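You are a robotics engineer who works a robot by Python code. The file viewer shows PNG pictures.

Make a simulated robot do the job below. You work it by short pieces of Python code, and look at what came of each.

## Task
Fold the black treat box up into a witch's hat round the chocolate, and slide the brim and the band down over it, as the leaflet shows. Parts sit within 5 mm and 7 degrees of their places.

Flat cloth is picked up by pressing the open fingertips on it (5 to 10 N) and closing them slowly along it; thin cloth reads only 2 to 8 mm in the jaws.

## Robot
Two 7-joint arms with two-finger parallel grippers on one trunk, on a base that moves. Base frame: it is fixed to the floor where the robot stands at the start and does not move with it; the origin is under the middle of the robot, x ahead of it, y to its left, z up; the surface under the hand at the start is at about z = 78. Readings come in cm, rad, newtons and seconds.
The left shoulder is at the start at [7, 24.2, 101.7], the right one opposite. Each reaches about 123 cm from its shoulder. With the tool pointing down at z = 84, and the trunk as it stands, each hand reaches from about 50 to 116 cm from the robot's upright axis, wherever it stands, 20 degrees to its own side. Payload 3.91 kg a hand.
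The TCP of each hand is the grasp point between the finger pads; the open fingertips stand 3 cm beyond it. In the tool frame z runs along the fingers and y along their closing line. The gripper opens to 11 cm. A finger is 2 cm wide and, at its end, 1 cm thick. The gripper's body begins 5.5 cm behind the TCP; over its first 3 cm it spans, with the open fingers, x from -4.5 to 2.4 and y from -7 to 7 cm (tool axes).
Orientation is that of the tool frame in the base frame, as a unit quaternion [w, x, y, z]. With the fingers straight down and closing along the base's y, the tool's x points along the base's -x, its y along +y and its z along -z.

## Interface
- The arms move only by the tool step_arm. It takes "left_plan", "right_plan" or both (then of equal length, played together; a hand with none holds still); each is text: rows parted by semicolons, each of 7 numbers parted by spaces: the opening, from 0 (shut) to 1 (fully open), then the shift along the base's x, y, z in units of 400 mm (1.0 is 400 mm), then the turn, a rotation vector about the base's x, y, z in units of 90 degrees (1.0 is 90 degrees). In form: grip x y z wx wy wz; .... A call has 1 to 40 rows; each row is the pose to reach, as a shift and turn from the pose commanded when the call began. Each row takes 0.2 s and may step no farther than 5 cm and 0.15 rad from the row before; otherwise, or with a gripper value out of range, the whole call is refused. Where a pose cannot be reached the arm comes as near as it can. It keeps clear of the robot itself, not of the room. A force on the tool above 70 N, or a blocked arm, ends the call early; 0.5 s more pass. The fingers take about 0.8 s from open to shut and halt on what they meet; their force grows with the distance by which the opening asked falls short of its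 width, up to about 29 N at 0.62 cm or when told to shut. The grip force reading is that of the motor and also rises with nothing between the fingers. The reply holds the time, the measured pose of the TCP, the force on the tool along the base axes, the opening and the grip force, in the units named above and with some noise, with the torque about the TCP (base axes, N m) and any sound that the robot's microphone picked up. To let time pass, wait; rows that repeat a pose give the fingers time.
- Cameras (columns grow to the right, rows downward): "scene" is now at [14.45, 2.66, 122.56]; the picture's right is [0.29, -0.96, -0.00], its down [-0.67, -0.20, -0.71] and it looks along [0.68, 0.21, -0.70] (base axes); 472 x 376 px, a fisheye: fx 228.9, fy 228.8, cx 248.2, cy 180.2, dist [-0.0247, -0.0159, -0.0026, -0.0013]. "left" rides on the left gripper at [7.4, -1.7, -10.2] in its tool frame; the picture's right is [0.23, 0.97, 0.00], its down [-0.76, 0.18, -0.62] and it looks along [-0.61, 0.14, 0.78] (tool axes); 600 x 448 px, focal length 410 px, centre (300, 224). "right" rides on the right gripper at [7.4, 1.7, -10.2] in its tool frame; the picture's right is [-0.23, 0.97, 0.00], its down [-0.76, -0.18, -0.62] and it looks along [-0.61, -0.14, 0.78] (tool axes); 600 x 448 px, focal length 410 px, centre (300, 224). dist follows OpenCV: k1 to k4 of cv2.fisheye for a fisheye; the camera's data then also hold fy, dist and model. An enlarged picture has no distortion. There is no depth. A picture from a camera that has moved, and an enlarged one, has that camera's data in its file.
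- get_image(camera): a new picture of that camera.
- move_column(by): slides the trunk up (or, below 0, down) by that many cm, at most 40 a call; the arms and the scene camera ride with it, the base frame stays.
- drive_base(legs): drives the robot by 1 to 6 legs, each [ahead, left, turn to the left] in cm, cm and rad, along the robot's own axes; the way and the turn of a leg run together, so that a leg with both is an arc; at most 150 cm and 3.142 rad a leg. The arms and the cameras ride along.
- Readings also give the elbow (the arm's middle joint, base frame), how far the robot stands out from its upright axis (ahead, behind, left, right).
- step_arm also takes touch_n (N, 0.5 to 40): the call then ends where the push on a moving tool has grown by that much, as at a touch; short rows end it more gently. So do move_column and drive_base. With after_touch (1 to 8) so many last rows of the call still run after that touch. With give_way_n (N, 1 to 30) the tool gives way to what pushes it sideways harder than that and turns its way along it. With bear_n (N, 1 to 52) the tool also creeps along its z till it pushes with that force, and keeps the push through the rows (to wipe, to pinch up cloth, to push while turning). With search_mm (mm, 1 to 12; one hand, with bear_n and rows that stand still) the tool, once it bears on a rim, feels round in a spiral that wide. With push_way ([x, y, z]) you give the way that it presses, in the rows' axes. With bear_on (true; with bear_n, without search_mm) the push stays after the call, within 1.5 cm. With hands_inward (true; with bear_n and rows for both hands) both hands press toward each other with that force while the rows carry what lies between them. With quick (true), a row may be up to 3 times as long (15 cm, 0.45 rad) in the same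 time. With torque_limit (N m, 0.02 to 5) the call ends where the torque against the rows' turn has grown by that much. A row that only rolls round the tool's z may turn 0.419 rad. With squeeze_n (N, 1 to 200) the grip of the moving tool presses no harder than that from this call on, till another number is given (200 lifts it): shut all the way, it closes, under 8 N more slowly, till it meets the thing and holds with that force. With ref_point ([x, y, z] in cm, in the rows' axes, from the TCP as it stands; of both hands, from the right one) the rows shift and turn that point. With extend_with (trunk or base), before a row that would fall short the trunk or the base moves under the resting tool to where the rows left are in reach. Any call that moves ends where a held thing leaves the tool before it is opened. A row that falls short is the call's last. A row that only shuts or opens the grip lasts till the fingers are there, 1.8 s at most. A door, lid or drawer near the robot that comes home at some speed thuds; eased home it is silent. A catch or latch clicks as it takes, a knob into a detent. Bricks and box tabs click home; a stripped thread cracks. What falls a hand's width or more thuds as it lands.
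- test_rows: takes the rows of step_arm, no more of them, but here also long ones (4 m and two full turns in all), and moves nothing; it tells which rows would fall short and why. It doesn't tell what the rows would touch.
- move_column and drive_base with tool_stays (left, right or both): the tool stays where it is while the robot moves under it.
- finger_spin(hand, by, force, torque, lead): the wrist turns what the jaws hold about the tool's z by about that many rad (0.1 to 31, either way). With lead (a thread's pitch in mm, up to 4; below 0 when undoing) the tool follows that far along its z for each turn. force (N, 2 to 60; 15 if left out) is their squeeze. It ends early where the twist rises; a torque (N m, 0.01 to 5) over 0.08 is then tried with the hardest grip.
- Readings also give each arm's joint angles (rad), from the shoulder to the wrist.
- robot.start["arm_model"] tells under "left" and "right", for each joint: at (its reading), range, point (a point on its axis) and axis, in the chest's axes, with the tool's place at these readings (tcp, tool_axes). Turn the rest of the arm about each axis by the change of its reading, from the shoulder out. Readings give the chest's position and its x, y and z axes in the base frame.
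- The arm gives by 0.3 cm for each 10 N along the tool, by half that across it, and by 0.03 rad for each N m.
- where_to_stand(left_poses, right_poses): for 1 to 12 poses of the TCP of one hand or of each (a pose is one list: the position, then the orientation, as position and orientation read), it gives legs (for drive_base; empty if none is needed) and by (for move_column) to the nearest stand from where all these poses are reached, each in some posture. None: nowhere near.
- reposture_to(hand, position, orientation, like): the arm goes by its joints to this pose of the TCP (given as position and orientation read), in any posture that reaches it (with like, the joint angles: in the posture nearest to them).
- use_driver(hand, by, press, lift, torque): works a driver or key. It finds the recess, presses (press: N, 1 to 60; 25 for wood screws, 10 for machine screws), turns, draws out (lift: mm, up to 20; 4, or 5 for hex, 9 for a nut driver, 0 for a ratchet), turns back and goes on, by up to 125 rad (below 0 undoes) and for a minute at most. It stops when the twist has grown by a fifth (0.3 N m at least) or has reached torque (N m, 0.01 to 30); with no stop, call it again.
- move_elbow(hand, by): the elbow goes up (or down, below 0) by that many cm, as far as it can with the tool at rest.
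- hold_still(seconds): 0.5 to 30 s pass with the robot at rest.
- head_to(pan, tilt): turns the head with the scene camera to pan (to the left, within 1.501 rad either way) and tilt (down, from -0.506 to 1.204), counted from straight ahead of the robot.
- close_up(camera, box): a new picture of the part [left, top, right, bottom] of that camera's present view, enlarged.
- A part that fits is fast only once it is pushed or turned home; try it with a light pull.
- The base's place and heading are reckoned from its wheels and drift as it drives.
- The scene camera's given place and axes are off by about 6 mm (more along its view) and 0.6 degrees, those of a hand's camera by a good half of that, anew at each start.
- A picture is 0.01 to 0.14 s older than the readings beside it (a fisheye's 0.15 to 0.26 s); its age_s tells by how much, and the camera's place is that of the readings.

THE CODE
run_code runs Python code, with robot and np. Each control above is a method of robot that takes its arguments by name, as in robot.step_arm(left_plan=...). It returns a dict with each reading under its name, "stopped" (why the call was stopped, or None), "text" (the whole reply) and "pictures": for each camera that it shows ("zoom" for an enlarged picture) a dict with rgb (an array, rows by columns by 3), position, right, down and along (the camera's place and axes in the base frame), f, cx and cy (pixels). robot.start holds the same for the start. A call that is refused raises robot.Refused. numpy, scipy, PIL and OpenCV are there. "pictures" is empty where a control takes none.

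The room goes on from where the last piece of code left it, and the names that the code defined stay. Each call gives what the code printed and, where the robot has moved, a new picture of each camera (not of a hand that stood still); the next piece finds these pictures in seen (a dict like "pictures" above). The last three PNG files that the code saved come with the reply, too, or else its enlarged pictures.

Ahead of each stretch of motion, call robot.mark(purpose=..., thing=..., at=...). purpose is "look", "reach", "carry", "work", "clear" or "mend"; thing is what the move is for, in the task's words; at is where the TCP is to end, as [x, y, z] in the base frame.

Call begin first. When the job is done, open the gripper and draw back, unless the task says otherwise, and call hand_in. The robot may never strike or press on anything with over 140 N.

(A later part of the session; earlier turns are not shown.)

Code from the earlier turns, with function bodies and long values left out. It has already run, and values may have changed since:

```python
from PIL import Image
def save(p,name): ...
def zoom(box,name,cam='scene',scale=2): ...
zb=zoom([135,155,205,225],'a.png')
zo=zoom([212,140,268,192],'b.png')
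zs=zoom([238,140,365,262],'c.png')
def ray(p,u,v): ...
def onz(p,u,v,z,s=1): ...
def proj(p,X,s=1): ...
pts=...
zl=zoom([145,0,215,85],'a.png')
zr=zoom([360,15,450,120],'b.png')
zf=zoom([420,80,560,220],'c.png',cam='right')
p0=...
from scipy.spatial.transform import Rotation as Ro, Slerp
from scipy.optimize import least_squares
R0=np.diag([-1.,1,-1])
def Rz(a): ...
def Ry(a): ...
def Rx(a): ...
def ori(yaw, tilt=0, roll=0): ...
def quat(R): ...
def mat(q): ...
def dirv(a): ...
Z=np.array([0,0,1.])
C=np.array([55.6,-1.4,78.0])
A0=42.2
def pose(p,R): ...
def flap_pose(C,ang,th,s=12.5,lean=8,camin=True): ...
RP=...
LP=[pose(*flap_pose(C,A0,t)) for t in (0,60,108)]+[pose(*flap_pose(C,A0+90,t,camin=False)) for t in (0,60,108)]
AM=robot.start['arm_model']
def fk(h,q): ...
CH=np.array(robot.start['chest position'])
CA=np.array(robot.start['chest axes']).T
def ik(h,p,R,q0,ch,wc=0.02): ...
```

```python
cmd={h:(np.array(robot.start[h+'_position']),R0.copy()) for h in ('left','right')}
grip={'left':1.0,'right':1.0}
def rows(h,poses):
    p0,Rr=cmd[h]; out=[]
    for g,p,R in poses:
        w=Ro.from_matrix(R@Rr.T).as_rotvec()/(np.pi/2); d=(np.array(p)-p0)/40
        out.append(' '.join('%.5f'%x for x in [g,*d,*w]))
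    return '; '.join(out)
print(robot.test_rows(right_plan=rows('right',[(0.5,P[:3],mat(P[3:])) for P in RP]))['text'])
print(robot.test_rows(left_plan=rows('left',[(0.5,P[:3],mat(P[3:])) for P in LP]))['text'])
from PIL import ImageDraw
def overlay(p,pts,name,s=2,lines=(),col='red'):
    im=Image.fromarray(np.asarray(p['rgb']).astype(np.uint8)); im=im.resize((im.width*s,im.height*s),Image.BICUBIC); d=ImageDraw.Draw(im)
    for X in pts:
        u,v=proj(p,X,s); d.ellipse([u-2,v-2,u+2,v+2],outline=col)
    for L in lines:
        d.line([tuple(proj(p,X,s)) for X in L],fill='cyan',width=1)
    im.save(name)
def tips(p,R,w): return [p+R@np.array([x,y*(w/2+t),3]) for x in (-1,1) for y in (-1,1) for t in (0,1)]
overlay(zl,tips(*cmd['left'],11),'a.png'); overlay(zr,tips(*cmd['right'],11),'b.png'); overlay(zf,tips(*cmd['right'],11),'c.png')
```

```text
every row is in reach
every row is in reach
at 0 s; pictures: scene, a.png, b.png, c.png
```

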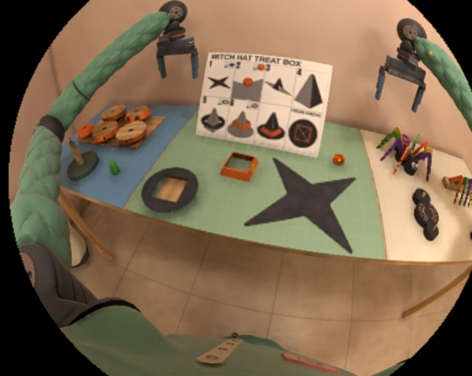

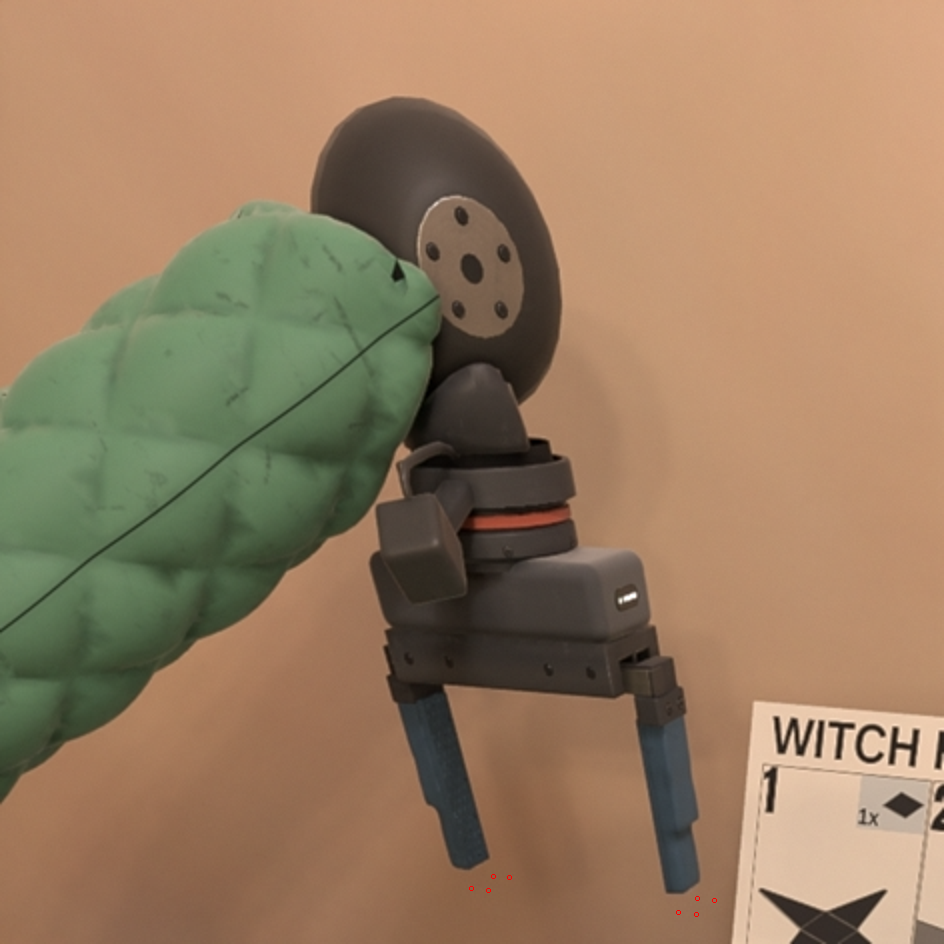

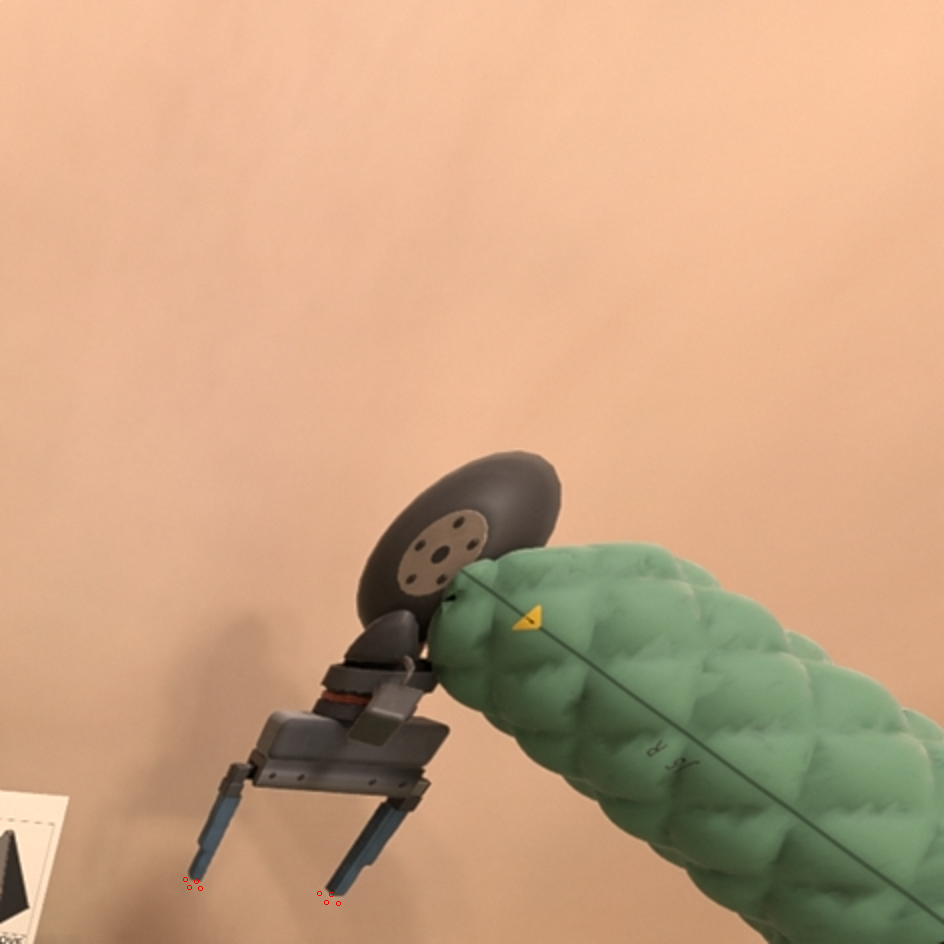

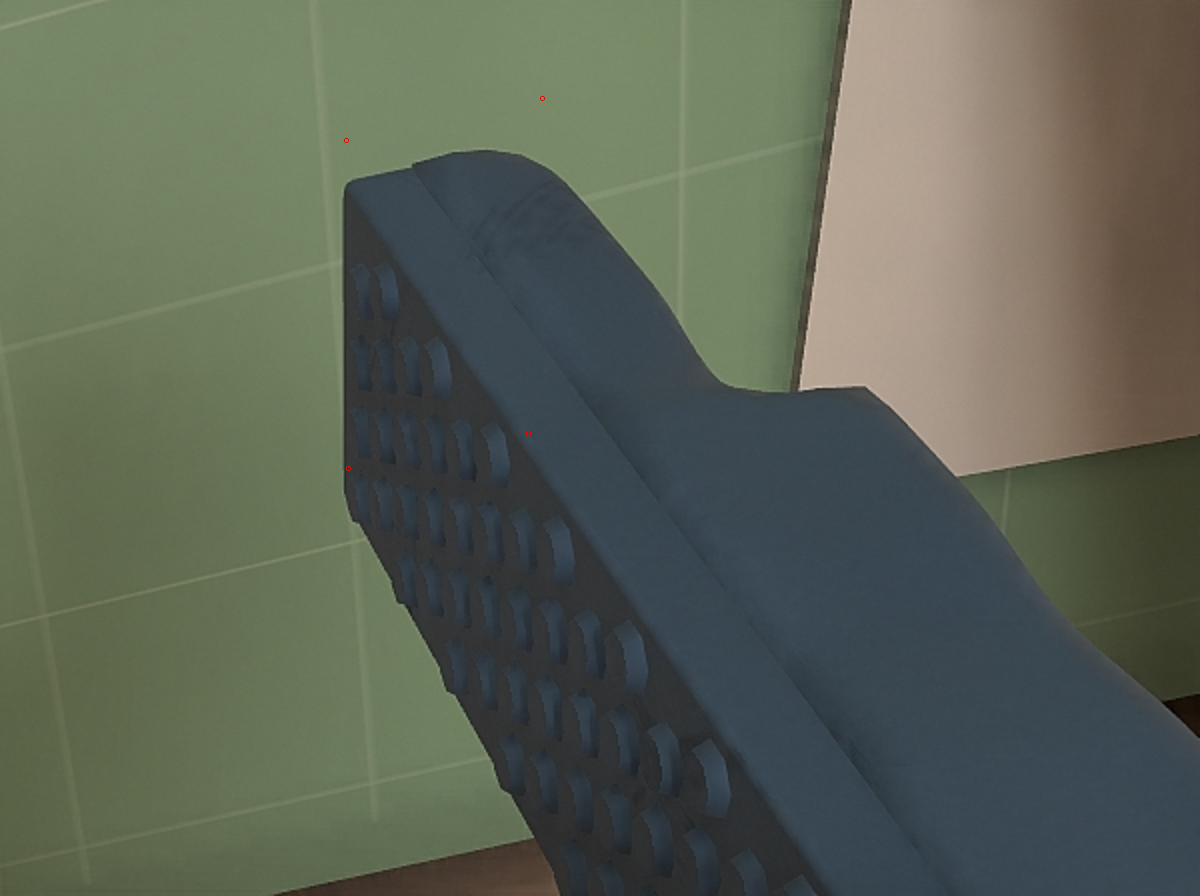

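```python
last=robot.start
def meas(h,r=None):
    r=r or last; return np.array(r[h+'_position']),mat(r[h+'_orientation'])
def show(r,hs):
    for h in hs:
        p,R=meas(h,r); e=np.degrees(Ro.from_matrix(R@cmd[h][1].T).as_rotvec())
        print(h,'t',r['t'],'p',p,'dp',p-cmd[h][0],'dR',e,'F',r[h+'_ft_force'],'T',r[h+'_torque'],'w',r[h+'_gripper_width'],'gf',r[h+'_grip_force'],'stop',r['stopped'])
    extra=[l for l in r['text'].split('\n') if not l.startswith(('t:','left_','right_','trunk','robot x','stands','chest','head'))]
    if extra: print(extra)
def run(plans,**kw):
    global last
    r=robot.step_arm(**{h+'_plan':rows(h,P) for h,P in plans.items()},**kw); last=r
    for h,P in plans.items():
        grip[h]=P[-1][0]
        if r['stopped']: cmd[h]=(meas(h,r)[0],P[-1][2] if np.allclose(P[-1][2],cmd[h][1],atol=1e-3) else meas(h,r)[1])
        else: cmd[h]=(np.array(P[-1][1],float),P[-1][2])
    show(r,plans); return r
from scipy.interpolate import PchipInterpolator
def path(h,wps,v=3.0,w=0.11,n=None,ease=True,start=None):
    W=[start or (grip[h],cmd[h][0],cmd[h][1])]+[(g,np.array(p,float),R) for g,p,R in wps]
    T=[0]
    for a,b in zip(W,W[1:]):
        T.append(T[-1]+max(np.linalg.norm(b[1]-a[1])/v,Ro.from_matrix(b[2]@a[2].T).magnitude()/w,0.3))
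    T=np.array(T); P=PchipInterpolator(T,np.array([x[1] for x in W])); S=Slerp(T,Ro.from_matrix([x[2] for x in W])); G=[x[0] for x in W]
    n=n or int(np.ceil(T[-1]+(2 if ease else 0)))
    sp=np.ones(n)
    if ease and n>=4: sp[0]=sp[-1]=0.35; sp[1]=sp[-2]=0.75
    s=np.minimum(np.cumsum(sp)/sp.sum()*T[-1],T[-1])
    return [(float(np.interp(t,T,G)),P(t),S(t).as_matrix()) for t in s]
robot.mark(purpose='reach',thing='chocolate',at=[73.6,-9.4,81.4])
r=run({'right':path('right',[(0.55,[73.3,-9.8,88.5],ori(-55))])})
```

```text
right t 3.4 p [ 73.2  -10.13  88.71] dp [-0.1  -0.33  0.21] dR [-0.3   0.16  0.23] F [-0.1, 0.8, 1.0] T [-0.02, 0.02, -0.02] w 6.17 gf 0.0 stop None
["right joints allow a turn about the tool's z of: [4.014, -1.92]"]
at 3 s; pictures: scene, right
```

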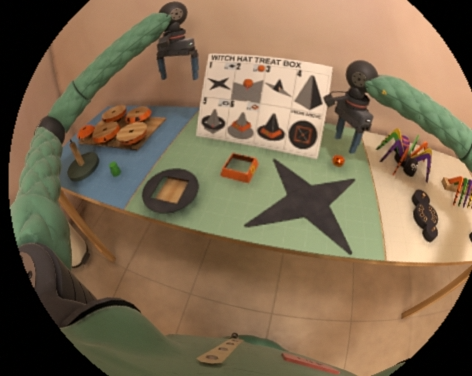

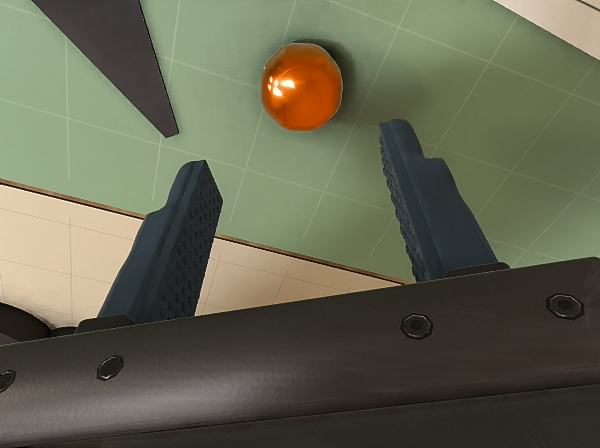

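```python
print(last['text'])
def snap(cam):
    r=robot.get_image(camera=cam); return r['pictures'][cam],r
h1,r=snap('right'); print(r['text'], r.keys())
print({k:v for k,v in h1.items() if k!='rgb'})
print({k:v for k,v in seen['scene'].items() if k!='rgb'})
for z in (77.5,78,78.5):
    print(z,'choc',onz(h1,301.5,86.5,z+1.4),'tip',onz(h1,166,138,z+.1),onz(h1,179,133,z+.1),'grid',onz(h1,68,120,z),onz(h1,171,60,z),onz(h1,66,23,z),onz(h1,489,62,z),onz(h1,399,27,z))
overlay(h1,tips(*meas('right'),last['right_gripper_width']),'a.png')
s1=zoom([315,95,385,185],'b.png'); overlay(s1,tips(*meas('right'),last['right_gripper_width']),'b.png')
obs=[('right',h1,meas('right'),last['right_gripper_width'],s1)]
```

```text
t: 3.4
left_position: [74.38, 43.11, 102.6]
left_orientation: [-0.001, 0.001, 1.0, 0.0]
left_ft_force: [-0.1, 1.0, -0.7]
left_torque: [0.01, -0.01, -0.02]
left_gripper_width: 10.98
left_grip_force: 0.1
left_joint angles: [1.457, 1.045, -1.028, 1.768, 1.597, -2.014, 0.712]
left_elbow: [36.8, 69.64, 100.74]
right_position: [73.2, -10.13, 88.71]
right_orientation: [0.0, 0.46, 0.888, -0.003]
right_ft_force: [-0.1, 0.8, 1.0]
right_torque: [-0.02, 0.02, -0.02]
right_gripper_width: 6.17
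right_grip_force: 0.0
right_joint angles: [1.585, 0.679, -1.468, 1.89, -1.532, 1.676, -0.976]
right_elbow: [51.45, -55.37, 102.96]
right joints allow a turn about the tool's z of: [4.014, -1.92]
trunk travel left (down, up): [-46.2, 47.8]
robot x, y, heading: [0.05, 0.28, -0.004]
stands out: [81.2, 27.0, 79.1, 63.3]
chest position: [1.0, 0.09, 102.14]
chest axes: [[1.0, 0.0, -0.0097], [-0.0001, 1.0, -0.0018], [0.0097, 0.0018, 1.0]]
head pan, tilt: [0.293, 0.764]
taken dict_keys(['stopped', 'text', 'taken', 'pictures'])
{'position': array([70.29, -2.93, 98.91]), 'right': array([ 0.93,  0.38, -0.  ]), 'down': array([ 0.3 , -0.72,  0.62]), 'along': array([ 0.23, -0.58, -0.78]), 'f': 410.2, 'cx': 300.0, 'cy': 224.0, 'age_s': 0.016}
{'position': array([ 14.47,   2.73, 123.02]), 'right': array([ 0.29, -0.96, -0.  ]), 'down': array([-0.67, -0.2 , -0.71]), 'along': array([ 0.68,  0.21, -0.7 ]), 'f': 228.9, 'cx': 248.2, 'cy': 180.2, 'fy': 228.8, 'dist': array([-0.02, -0.02, -0.  , -0.  ]), 'model': 'fisheye', 'age_s': 0.231}
77.5 choc [73.05 -9.73 78.9 ] tip [ 67.21 -15.86  77.6 ] [ 67.83 -15.27  77.6 ] grid [ 61.92 -16.9   77.5 ] [ 66.6  -11.47  77.5 ] [ 61.58 -11.66  77.5 ] [81.56 -5.44 77.5 ] [76.49 -5.74 77.5 ]
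78 choc [72.98 -9.56 79.4 ] tip [ 67.28 -15.56  78.1 ] [ 67.89 -14.98  78.1 ] grid [ 62.12 -16.57  78.  ] [ 66.69 -11.27  78.  ] [ 61.79 -11.46  78.  ] [81.29 -5.38 78.  ] [76.35 -5.68 78.  ]
78.5 choc [72.91 -9.39 79.9 ] tip [ 67.35 -15.25  78.6 ] [ 67.94 -14.69  78.6 ] grid [ 62.31 -16.25  78.5 ] [ 66.78 -11.07  78.5 ] [ 61.99 -11.25  78.5 ] [81.03 -5.32 78.5 ] [76.2  -5.61 78.5 ]
at 3 s; pictures: a.png, b.png
```

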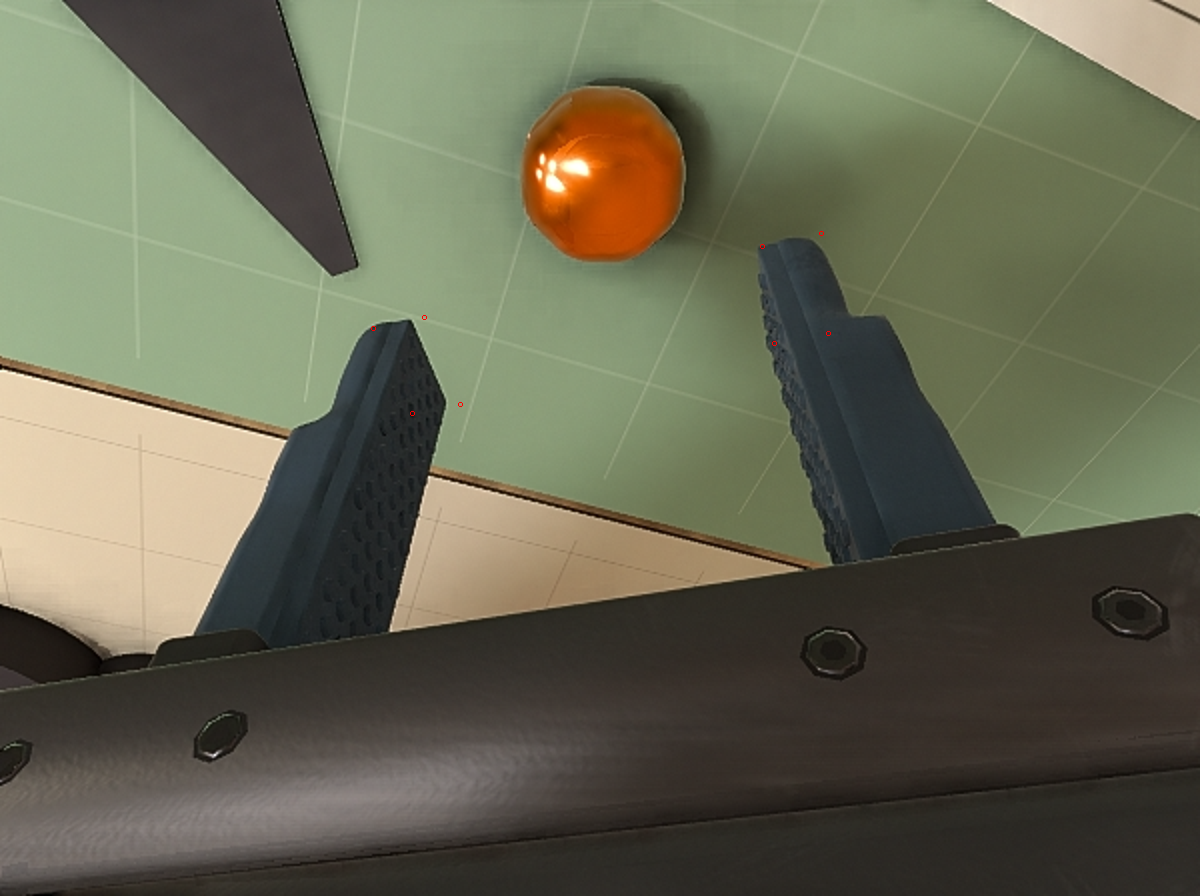

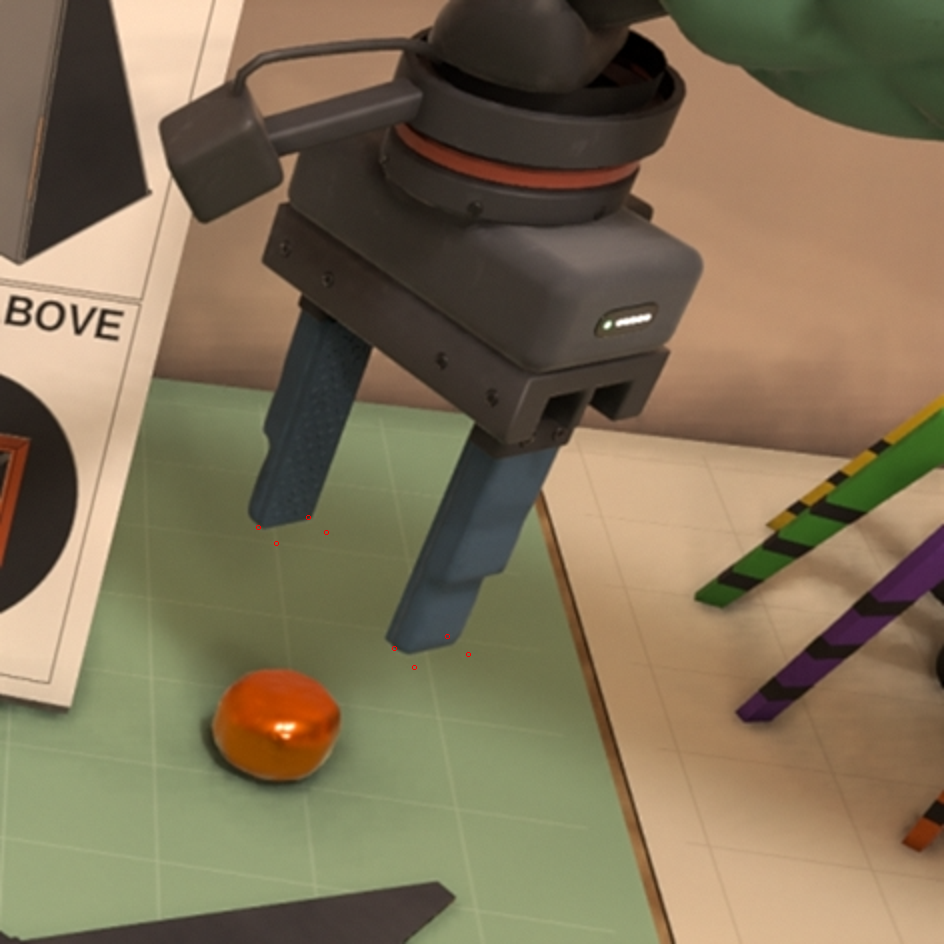

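```python
print(seen['right']['position'])
robot.mark(purpose='reach',thing='chocolate',at=[73.15,-9.5,81.5])
P=path('right',[(0.55,[73.2,-9.3,81.4],ori(-55))],v=2.0)
r=run({'right':P})
h2,_=snap('right'); print('choc',onz(h2,301.5,86.5,79.5))
```

```text
[70.29 -2.93 98.91]
right t 4.9 p [72.92 -9.54 81.69] dp [-0.28 -0.24  0.29] dR [-0.25  0.26  0.33] F [0.4, 0.4, -0.3] T [-0.01, 0.0, 0.01] w 6.17 gf 0.1 stop None
["right joints allow a turn about the tool's z of: [4.014, -1.92]"]
choc [71.78 -6.46 79.5 ]
at 5 s; pictures: scene, right
```

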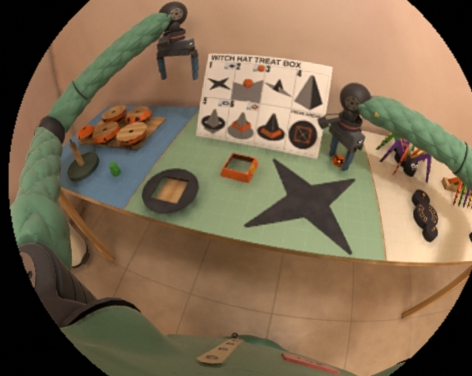

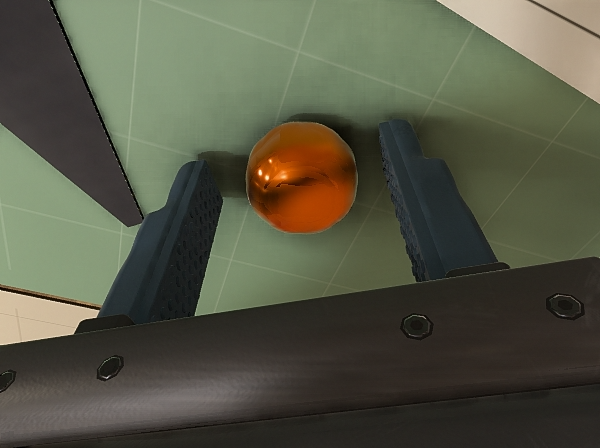

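```python
def tri(*views):
    A=np.zeros((3,3)); b=np.zeros(3); L=[]
    for p,u,v in views:
        o,d=ray(p,u,v); M=np.eye(3)-np.outer(d,d); A+=M; b+=M@o; L.append((o,M))
    X=np.linalg.solve(A,b); return X,[round(float(np.linalg.norm(M@(X-o))),2) for o,M in L]
print(tri((h1,301.5,86.5),(h2,301.5,177.5)), tri((h1,166,137.5),(h2,128,226)))
obs.append(('right',h2,meas('right'),last['right_gripper_width'],zoom([315,105,385,195],'b.png')))
def hold(h,g=None,n=1): return [(grip[h] if g is None else g,cmd[h][0].copy(),cmd[h][1])]*n
r=run({'right':hold('right',0.0,1)},squeeze_n=6)
```

```text
(array([73.02, -9.56, 79.38]), [0.03, 0.03]) (array([ 67.27, -15.64,  77.91]), [0.02, 0.02])
right t 7.0 p [73.03 -9.47 81.68] dp [-0.17 -0.17  0.28] dR [-0.15  0.21 -0.03] F [0.4, -0.2, 0.1] T [0.0, -0.02, 0.0] w 3.69 gf 5.0 stop None
["right joints allow a turn about the tool's z of: [4.014, -1.92]"]
at 7 s; pictures: scene, right, b.png
```

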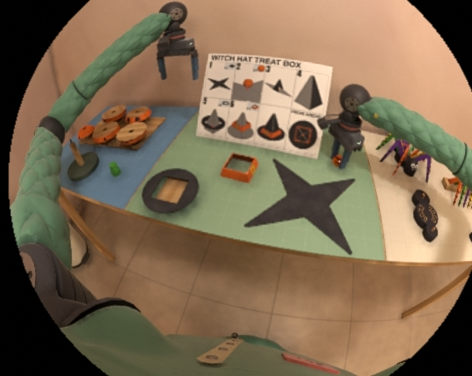

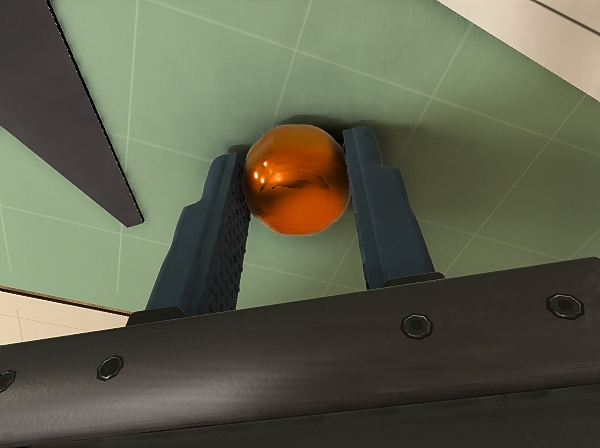

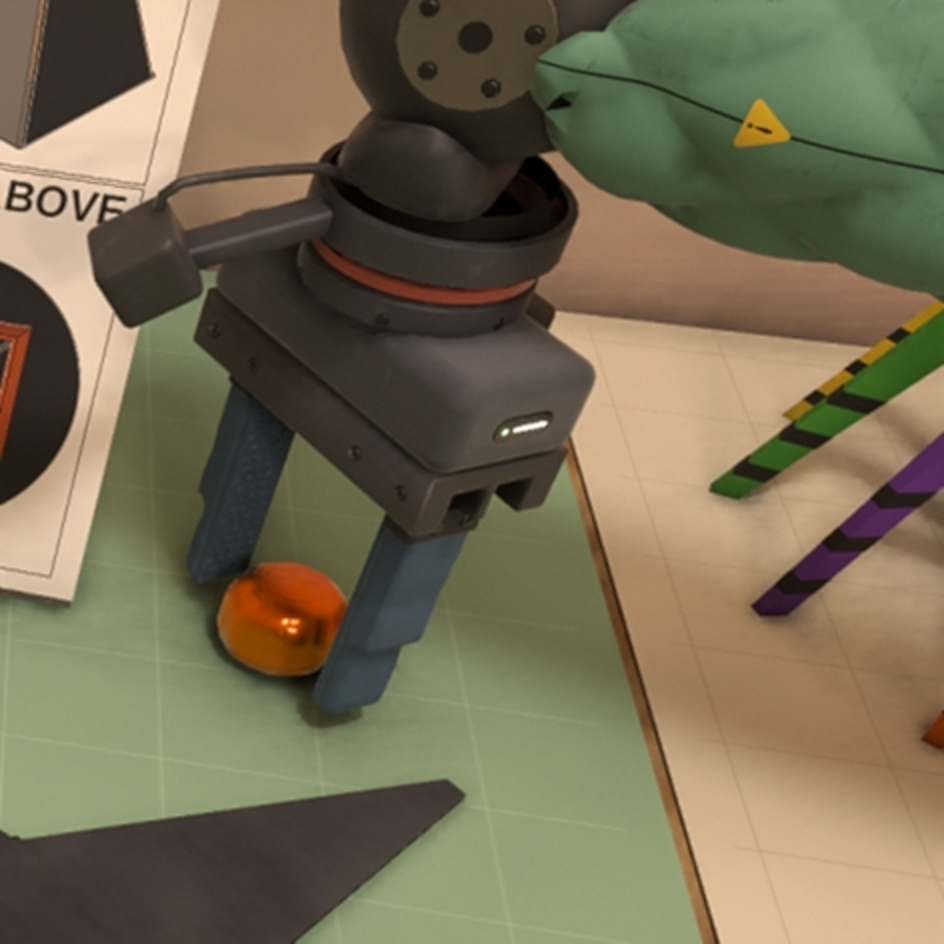

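```python
h3,_=snap('right'); m3=meas('right')
robot.mark(purpose='carry',thing='chocolate',at=[55.3,-1.6,81.8])
P=path('right',[(0,[71.5,-8.6,85.0],ori(-54.5)),(0,[63,-4.8,86.5],ori(-51)),(0,[55.45,-1.45,85.5],ori(-48))],v=2.5)
r=run({'right':P})
h4,_=snap('right'); overlay(h4,[],'a.png')
s4=zoom([238,140,365,262],'b.png'); obs.append(('right',h4,meas('right'),last['right_gripper_width'],s4))
```

```text
right t 9.6 p [55.37 -1.6  85.66] dp [-0.08 -0.15  0.16] dR [ 0.06 -0.15 -0.01] F [-0.5, -0.1, 0.0] T [0.01, 0.01, 0.01] w 3.68 gf 4.8 stop None
["right joints allow a turn about the tool's z of: [3.665, -2.269]"]
at 10 s; pictures: scene, right, a.png, b.png
```

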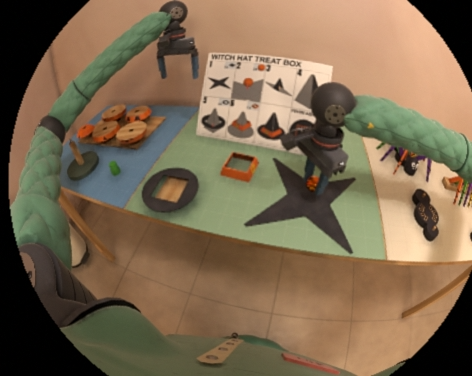

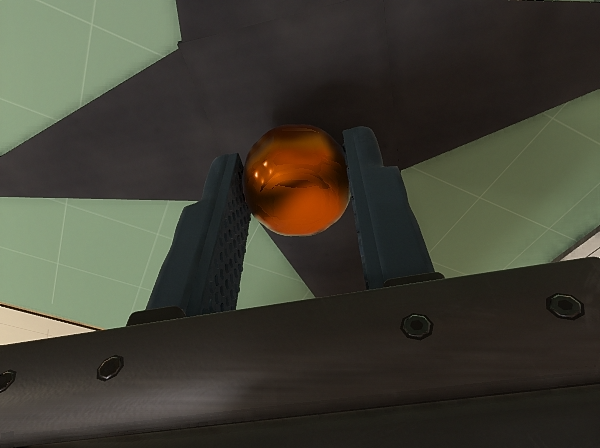

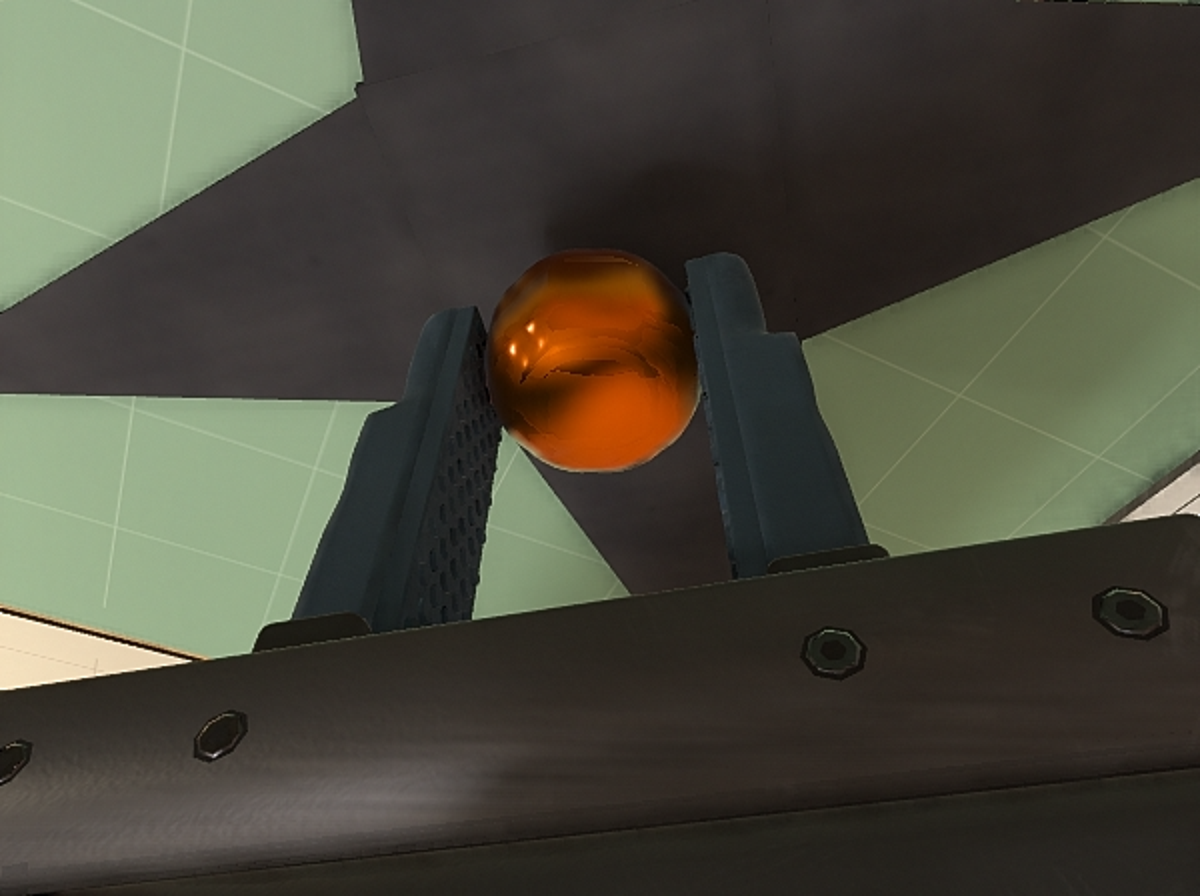

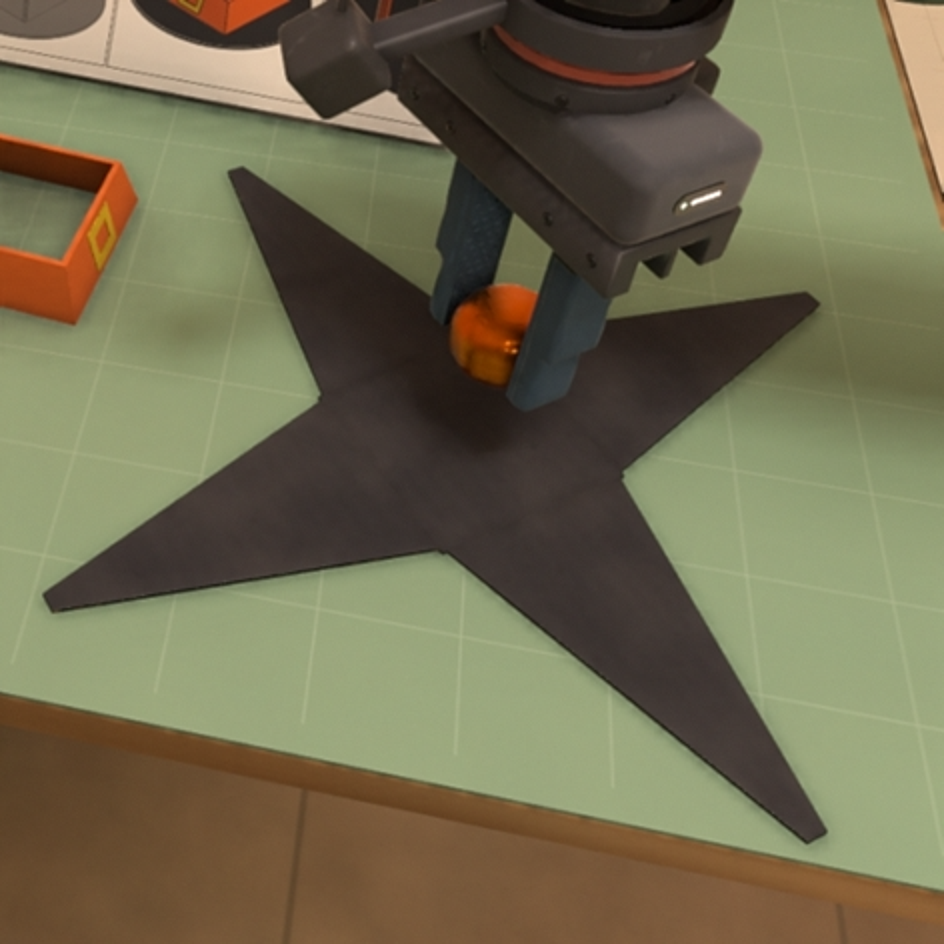

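```python
from scipy import ndimage as ndi
def corr(p,d):
    B=np.array([p['right'],p['down'],p['along']]).T; B2=B@Ro.from_rotvec(np.radians(d[3:6])).as_matrix()
    q=dict(p); q['position']=p['position']+B@d[:3]; q['right'],q['down'],q['along']=B2.T; return q
def toolcam(p,m):
    P,R=m; q=dict(p); q['position']=R.T@(p['position']-P)
    for k in ('right','down','along'): q[k]=R.T@p[k]
    return q
def star_edges(c,yaw,a,b,L,t,th=(0,0,0,0)):
    E=[]
    for k in range(4):
        u=dirv(yaw+90*k); v=dirv(yaw+90*k+90); e=u*np.cos(np.radians(th[k]))+Z*np.sin(np.radians(th[k]))
        q=[c+a*u-b*v,c+a*u+L*e-t*v,c+a*u+L*e+t*v,c+a*u+b*v]
        E+= [(q[0],q[1]),(q[1],q[2]),(q[2],q[3])]
    return E
def find_edges(p,E,rng=10,n=10):
    im=np.asarray(p['rgb']).astype(float); g=im[...,1]; H,W=g.shape; out=[]
    for i,(A,B) in enumerate(E):
        for s in (np.linspace(.06,.94,n) if np.linalg.norm(A-B)>2 else (0.35,0.5,0.65)):
            X=A+(B-A)*s
            if (X-p['position'])@p['along']<3: continue
            u=proj(p,X); tt=proj(p,X+(B-A)*0.01)-u; tt/=np.linalg.norm(tt); nn=np.array([-tt[1],tt[0]])
            if not(rng+4<u[0]<W-rng-4 and rng+4<u[1]<H-rng-4): continue
            k=np.arange(-rng-3,rng+3.01,.25); q=u[None]+k[:,None]*nn
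            pr=np.stack([ndi.map_coordinates(im[...,c],[q[:,1],q[:,0]],order=1) for c in range(3)],1)
            gr=np.gradient(ndi.gaussian_filter1d(pr[:,1],2)); j=12+np.argmax(gr[12:-12])
            a_,b_=pr[j-11],pr[j+11]
            if b_[1]-a_[1]>35 and b_[1]>b_[0] and a_[0]>=a_[1]-1 and a_[0]<110: out.append((i,q[j]))
    return out
x0=dict(c=np.array([55.3,-1.6,78.1]),yaw=42.2,a=4.2,b=4.05,L=14.45,t=0.4)
E0=star_edges(**x0); Es=star_edges(np.array([55.6,-1.4,78.2]),42.3,4.2,4.05,14.35,0.4)
EV=[('right',p,find_edges(p,E0,12,16)) for p in (h1,h2,h3,h4)]+[('scene',p,find_edges(p,Es,6)) for p in (zs,s4)]
print([len(e[2]) for e in EV])
tc=toolcam(h4,obs[2][2]); tz=dict(tc); tz.update({k:zf[k] for k in ('f','cx','cy')}); print(tc['position'])
def un(u,v,s=2): return np.array([(u+.5)/s-.5,(v+.5)/s-.5])
PT=[('right',tz,[1,5.5,3],un(345,181),5),('right',tz,[-1,5.5,3],un(345,500),5),('right',tc,[1,-5.5,3],un(146,171,1),1.5),('right',tc,[-1,-5.5,3],un(167,211,1),1.5),
 ('right',tc,[1,3.085,3],un(758,245),1),('right',tc,[1,-3.085,3],un(411,319),1),('right',tc,[-1,-3.085,3],un(446,404),1),('right',tc,[1,1.84,3],un(686,259),1),('right',tc,[1,-1.84,3],un(476,305),1)]
def W_(m,x): return m[0]+m[1]@np.array(x)
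mL=meas('left',robot.start); mR=meas('right',robot.start)
PT+=[('scene',s1,W_(obs[0][2],[1,-3.085,3]),un(386,639),2),('scene',s1,W_(obs[0][2],[1,3.085,3]),un(264,529),2),('scene',s4,W_(obs[2][2],[1,-1.84,3]),un(506,397),1.5),
 ('scene',zl,W_(mL,[-1,5.5,3]),un(489,858),2),('scene',zl,W_(mL,[1,-5.5,3]),un(665,891),2),('scene',zr,W_(mR,[-1,-5.5,3]),un(325,887),1.5)]
def unpack(x): return dict(c=x[:3],yaw=x[3],a=4.2,b=x[4],L=x[5],t=x[6]),{'scene':x[7:13],'right':x[13:19],'left':x[19:25]}
def edge_res(p,E,ob):
    out=[]
    for i,q in ob:
        A,B=E[i]; n=np.cross(A-p['position'],B-p['position']); n/=np.linalg.norm(n); o,d=ray(p,*q)
        out.append(n@d*np.linalg.norm((A+B)/2-o))
    return out
ZT=[78.1,0.4]
def res(x):
    st,cal=unpack(x); E=star_edges(**st); r=[]
    for c,p,ob in EV: r+=[e/0.06 for e in edge_res(corr(p,cal[c]),E,ob)]
    for c,p,X,uv,s in PT: r+=list((proj(corr(p,cal[c]),X)-uv)/s)
    r+=list(cal['scene']/[.5,.5,.8,.5,.5,.5])+list(cal['right']/0.3)+list(cal['left']/0.3)+[(x[2]-ZT[0])/ZT[1]]
    return np.array(r)
x=np.r_[55.3,-1.6,78.1,42.2,4.05,14.45,.4,np.zeros(18)]
s=least_squares(res,x,loss='soft_l1'); xs=s.x; ST,CAL=unpack(xs); print(ST,CAL); print(np.std(s.fun), s.fun[-49:])
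E=star_edges(**ST); overlay(corr(h4,CAL['right']),tips(*obs[2][2],3.68)+[ST['c']],'a.png',lines=[[A+(B-A)*t for t in np.linspace(0,1,5)] for i,(A,B) in enumerate(E) if i//3!=1]); overlay(corr(s4,CAL['scene']),tips(*obs[2][2],3.68),'b.png',lines=E)
print('choc',tri((corr(h1,CAL['right']),301.5,86.5),(corr(h2,CAL['right']),301.5,177.5)))
print('choc now',onz(corr(h4,CAL['right']),593,360,79.5+85.66-81.68,2))
```

```text
[18, 16, 17, 39, 92, 86]
[  7.51   1.59 -10.28]
{'c': array([55.69, -1.74, 77.75]), 'yaw': np.float64(42.09479601992065), 'a': 4.2, 'b': np.float64(4.101491885871834), 'L': np.float64(14.125495338148832), 't': np.float64(0.4533121396491406)} {'scene': array([ 0.3 , -0.11,  0.99, -0.51,  0.27, -0.05]), 'right': array([ 0.32, -0.26,  0.13, -0.54,  0.19, -0.06]), 'left': array([0., 0., 0., 0., 0., 0.])}
0.4604615427341868 [-0.27 -0.57 -0.26  0.44 -0.82 -0.09  0.4   1.09 -1.9   0.24  0.94 -1.18  2.06 -0.05 -2.04  0.78  1.23 -1.02  1.02 -1.74  1.69 -0.98 -3.05  0.19
 -0.31 -0.86 -1.19 -0.14 -0.57 -0.06  0.6  -0.22  1.24 -1.01  0.54 -0.1   1.05 -0.85  0.44 -1.8   0.65 -0.19  0.    0.    0.    0.    0.    0.
 -0.87]
choc (array([73.42, -9.56, 78.95]), [0.03, 0.03])
choc now [55.46 -1.68 83.48]
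at 10 s; pictures: a.png, b.png
```

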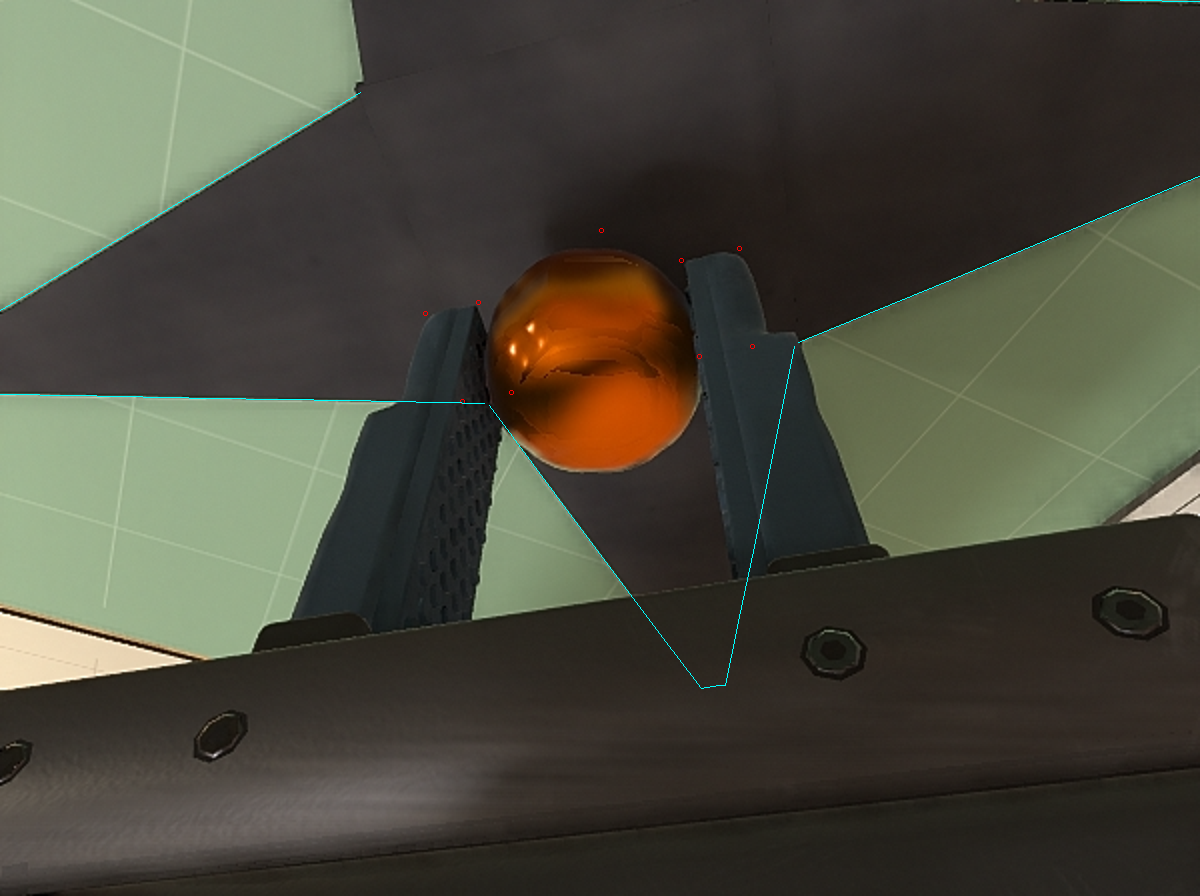

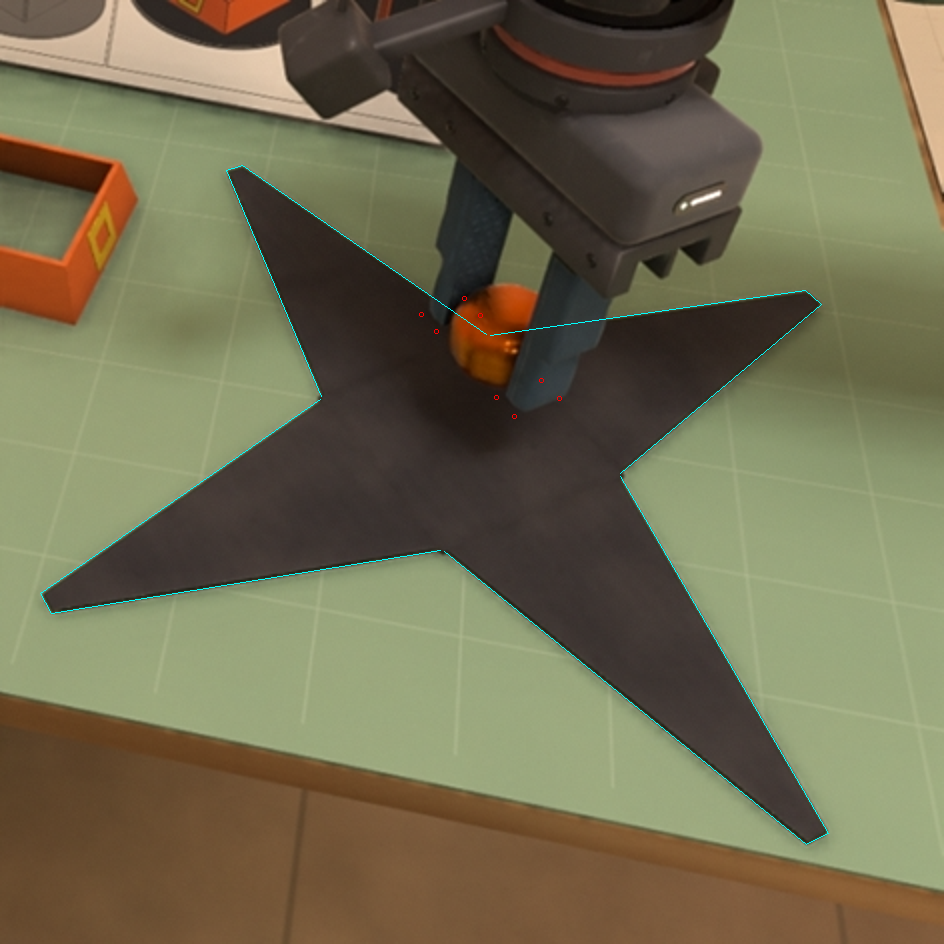

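```python
for p,m in ((robot.start['pictures']['right'],mR),(h1,obs[0][2]),(h2,obs[1][2]),(h3,m3),(h4,obs[2][2])): print(toolcam(p,m)['position'],toolcam(p,m)['along'].round(4).tolist())
P=path('right',[(0,[55.6,-1.5,81.35],ori(-48))],v=0.5,ease=False)
r=run({'right':P},touch_n=2.5)
h5,_=snap('right'); m5=meas('right')
```

```text
[  7.45   1.76 -10.43] [-0.608, -0.1403, 0.7815]
[  7.53   1.72 -10.23] [-0.606, -0.14, 0.7831]
[  7.58   1.86 -10.24] [-0.6063, -0.1423, 0.7824]
[  7.44   1.68 -10.18] [-0.6082, -0.1437, 0.7807]
[  7.51   1.59 -10.28] [-0.6066, -0.1442, 0.7818]
right t 12.2 p [55.36 -1.79 81.98] dp [0. 0. 0.] dR [-0.05 -0.1  -0.01] F [-0.3, 1.1, 0.3] T [0.01, -0.02, 0.02] w 3.68 gf 4.6 stop stopped in row 9 (right hand): the force on the tool changed by as much as was asked; the commanded pose now lies on the row's line, as far along as the tool got
["right joints allow a turn about the tool's z of: [3.665, -2.269]", "stopped in row 9 (right hand): the force on the tool changed by as much as was asked; the commanded pose now lies on the row's line, as far along as the tool got"]
at 12 s; pictures: scene, right
```

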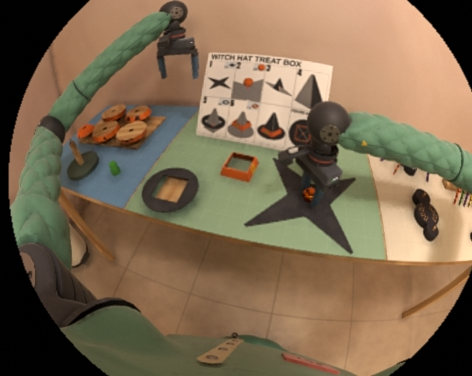

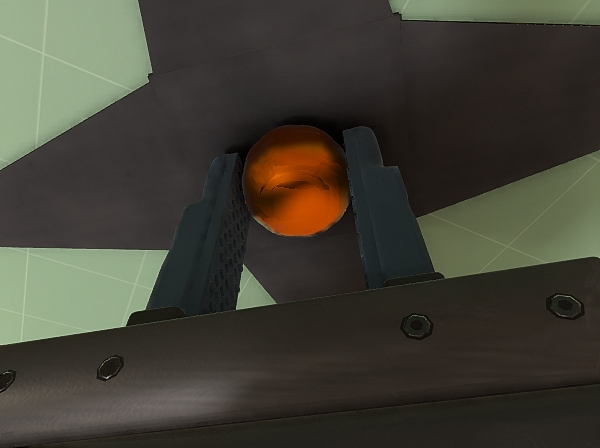

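```python
TC={'right':[],'left':[]}
def camB(p): 
    B=np.array([p['right'],p['down'],p['along']]).T; U,_,V=np.linalg.svd(B); return U@V
def addtc(h,p,m): TC[h].append((camB(p).T@(m[0]-p['position']),camB(p).T@m[1]))
for p,m in ((robot.start['pictures']['right'],mR),(h1,obs[0][2]),(h2,obs[1][2]),(h3,m3),(h4,obs[2][2]),(h5,m5)): addtc('right',p,m)
addtc('left',robot.start['pictures']['left'],mL); addtc('left',snap('left')[0],meas('left'))
def tcp(h,p=None):
    p=p or snap(h)[0]; B=camB(p)
    return p['position']+B@np.mean([t[0] for t in TC[h]],0), B@Ro.from_matrix([t[1] for t in TC[h]]).mean().as_matrix()
print(np.array([t[0] for t in TC['right']]),np.array([t[0] for t in TC['left']]))
for p in (robot.start['pictures']['right'],h1,h2,h3,h4,h5): print(tcp('right',p)[0])
for p,z in ((h5,78.1),(corr(h5,CAL['right']),77.8)):
    a,b=onz(p,147.5,74.5,z),onz(p,401,12.5,z); d=b-a; print(a,b,np.linalg.norm(d),np.degrees(np.arctan2(d[1],d[0])),'centre',(a+b)/2+Rz(-90)@d/2,'choc',onz(p,296,180.5,z+1.5))
z5=zoom([290,170,335,215],'a.png')
```

```text
[[-0.04 -0.52 12.93]
 [ 0.02 -0.31 12.82]
 [-0.08 -0.27 12.87]
 [ 0.07 -0.4  12.71]
 [ 0.19 -0.41 12.83]
 [ 0.03 -0.18 12.63]] [[ 0.07 -0.41 12.59]
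 [ 0.07 -0.4  12.6 ]]
[ 74.71 -21.69 104.75]
[ 73.2  -10.09  88.7 ]
[72.98 -9.39 81.7 ]
[73.03 -9.57 81.65]
[55.24 -1.7  85.72]
[55.35 -1.76 81.74]
[49.38 -1.57 78.1 ] [55.66  4.03 78.1 ] 8.414135646861824 41.72460155355905 centre [55.32 -1.91 78.1 ] choc [55.28 -2.01 79.6 ]
[49.69 -1.45 77.8 ] [55.99  4.2  77.8 ] 8.457927200318062 41.8935319562461 centre [55.66 -1.78 77.8 ] choc [55.64 -1.89 79.3 ]
at 12 s; pictures: a.png
```

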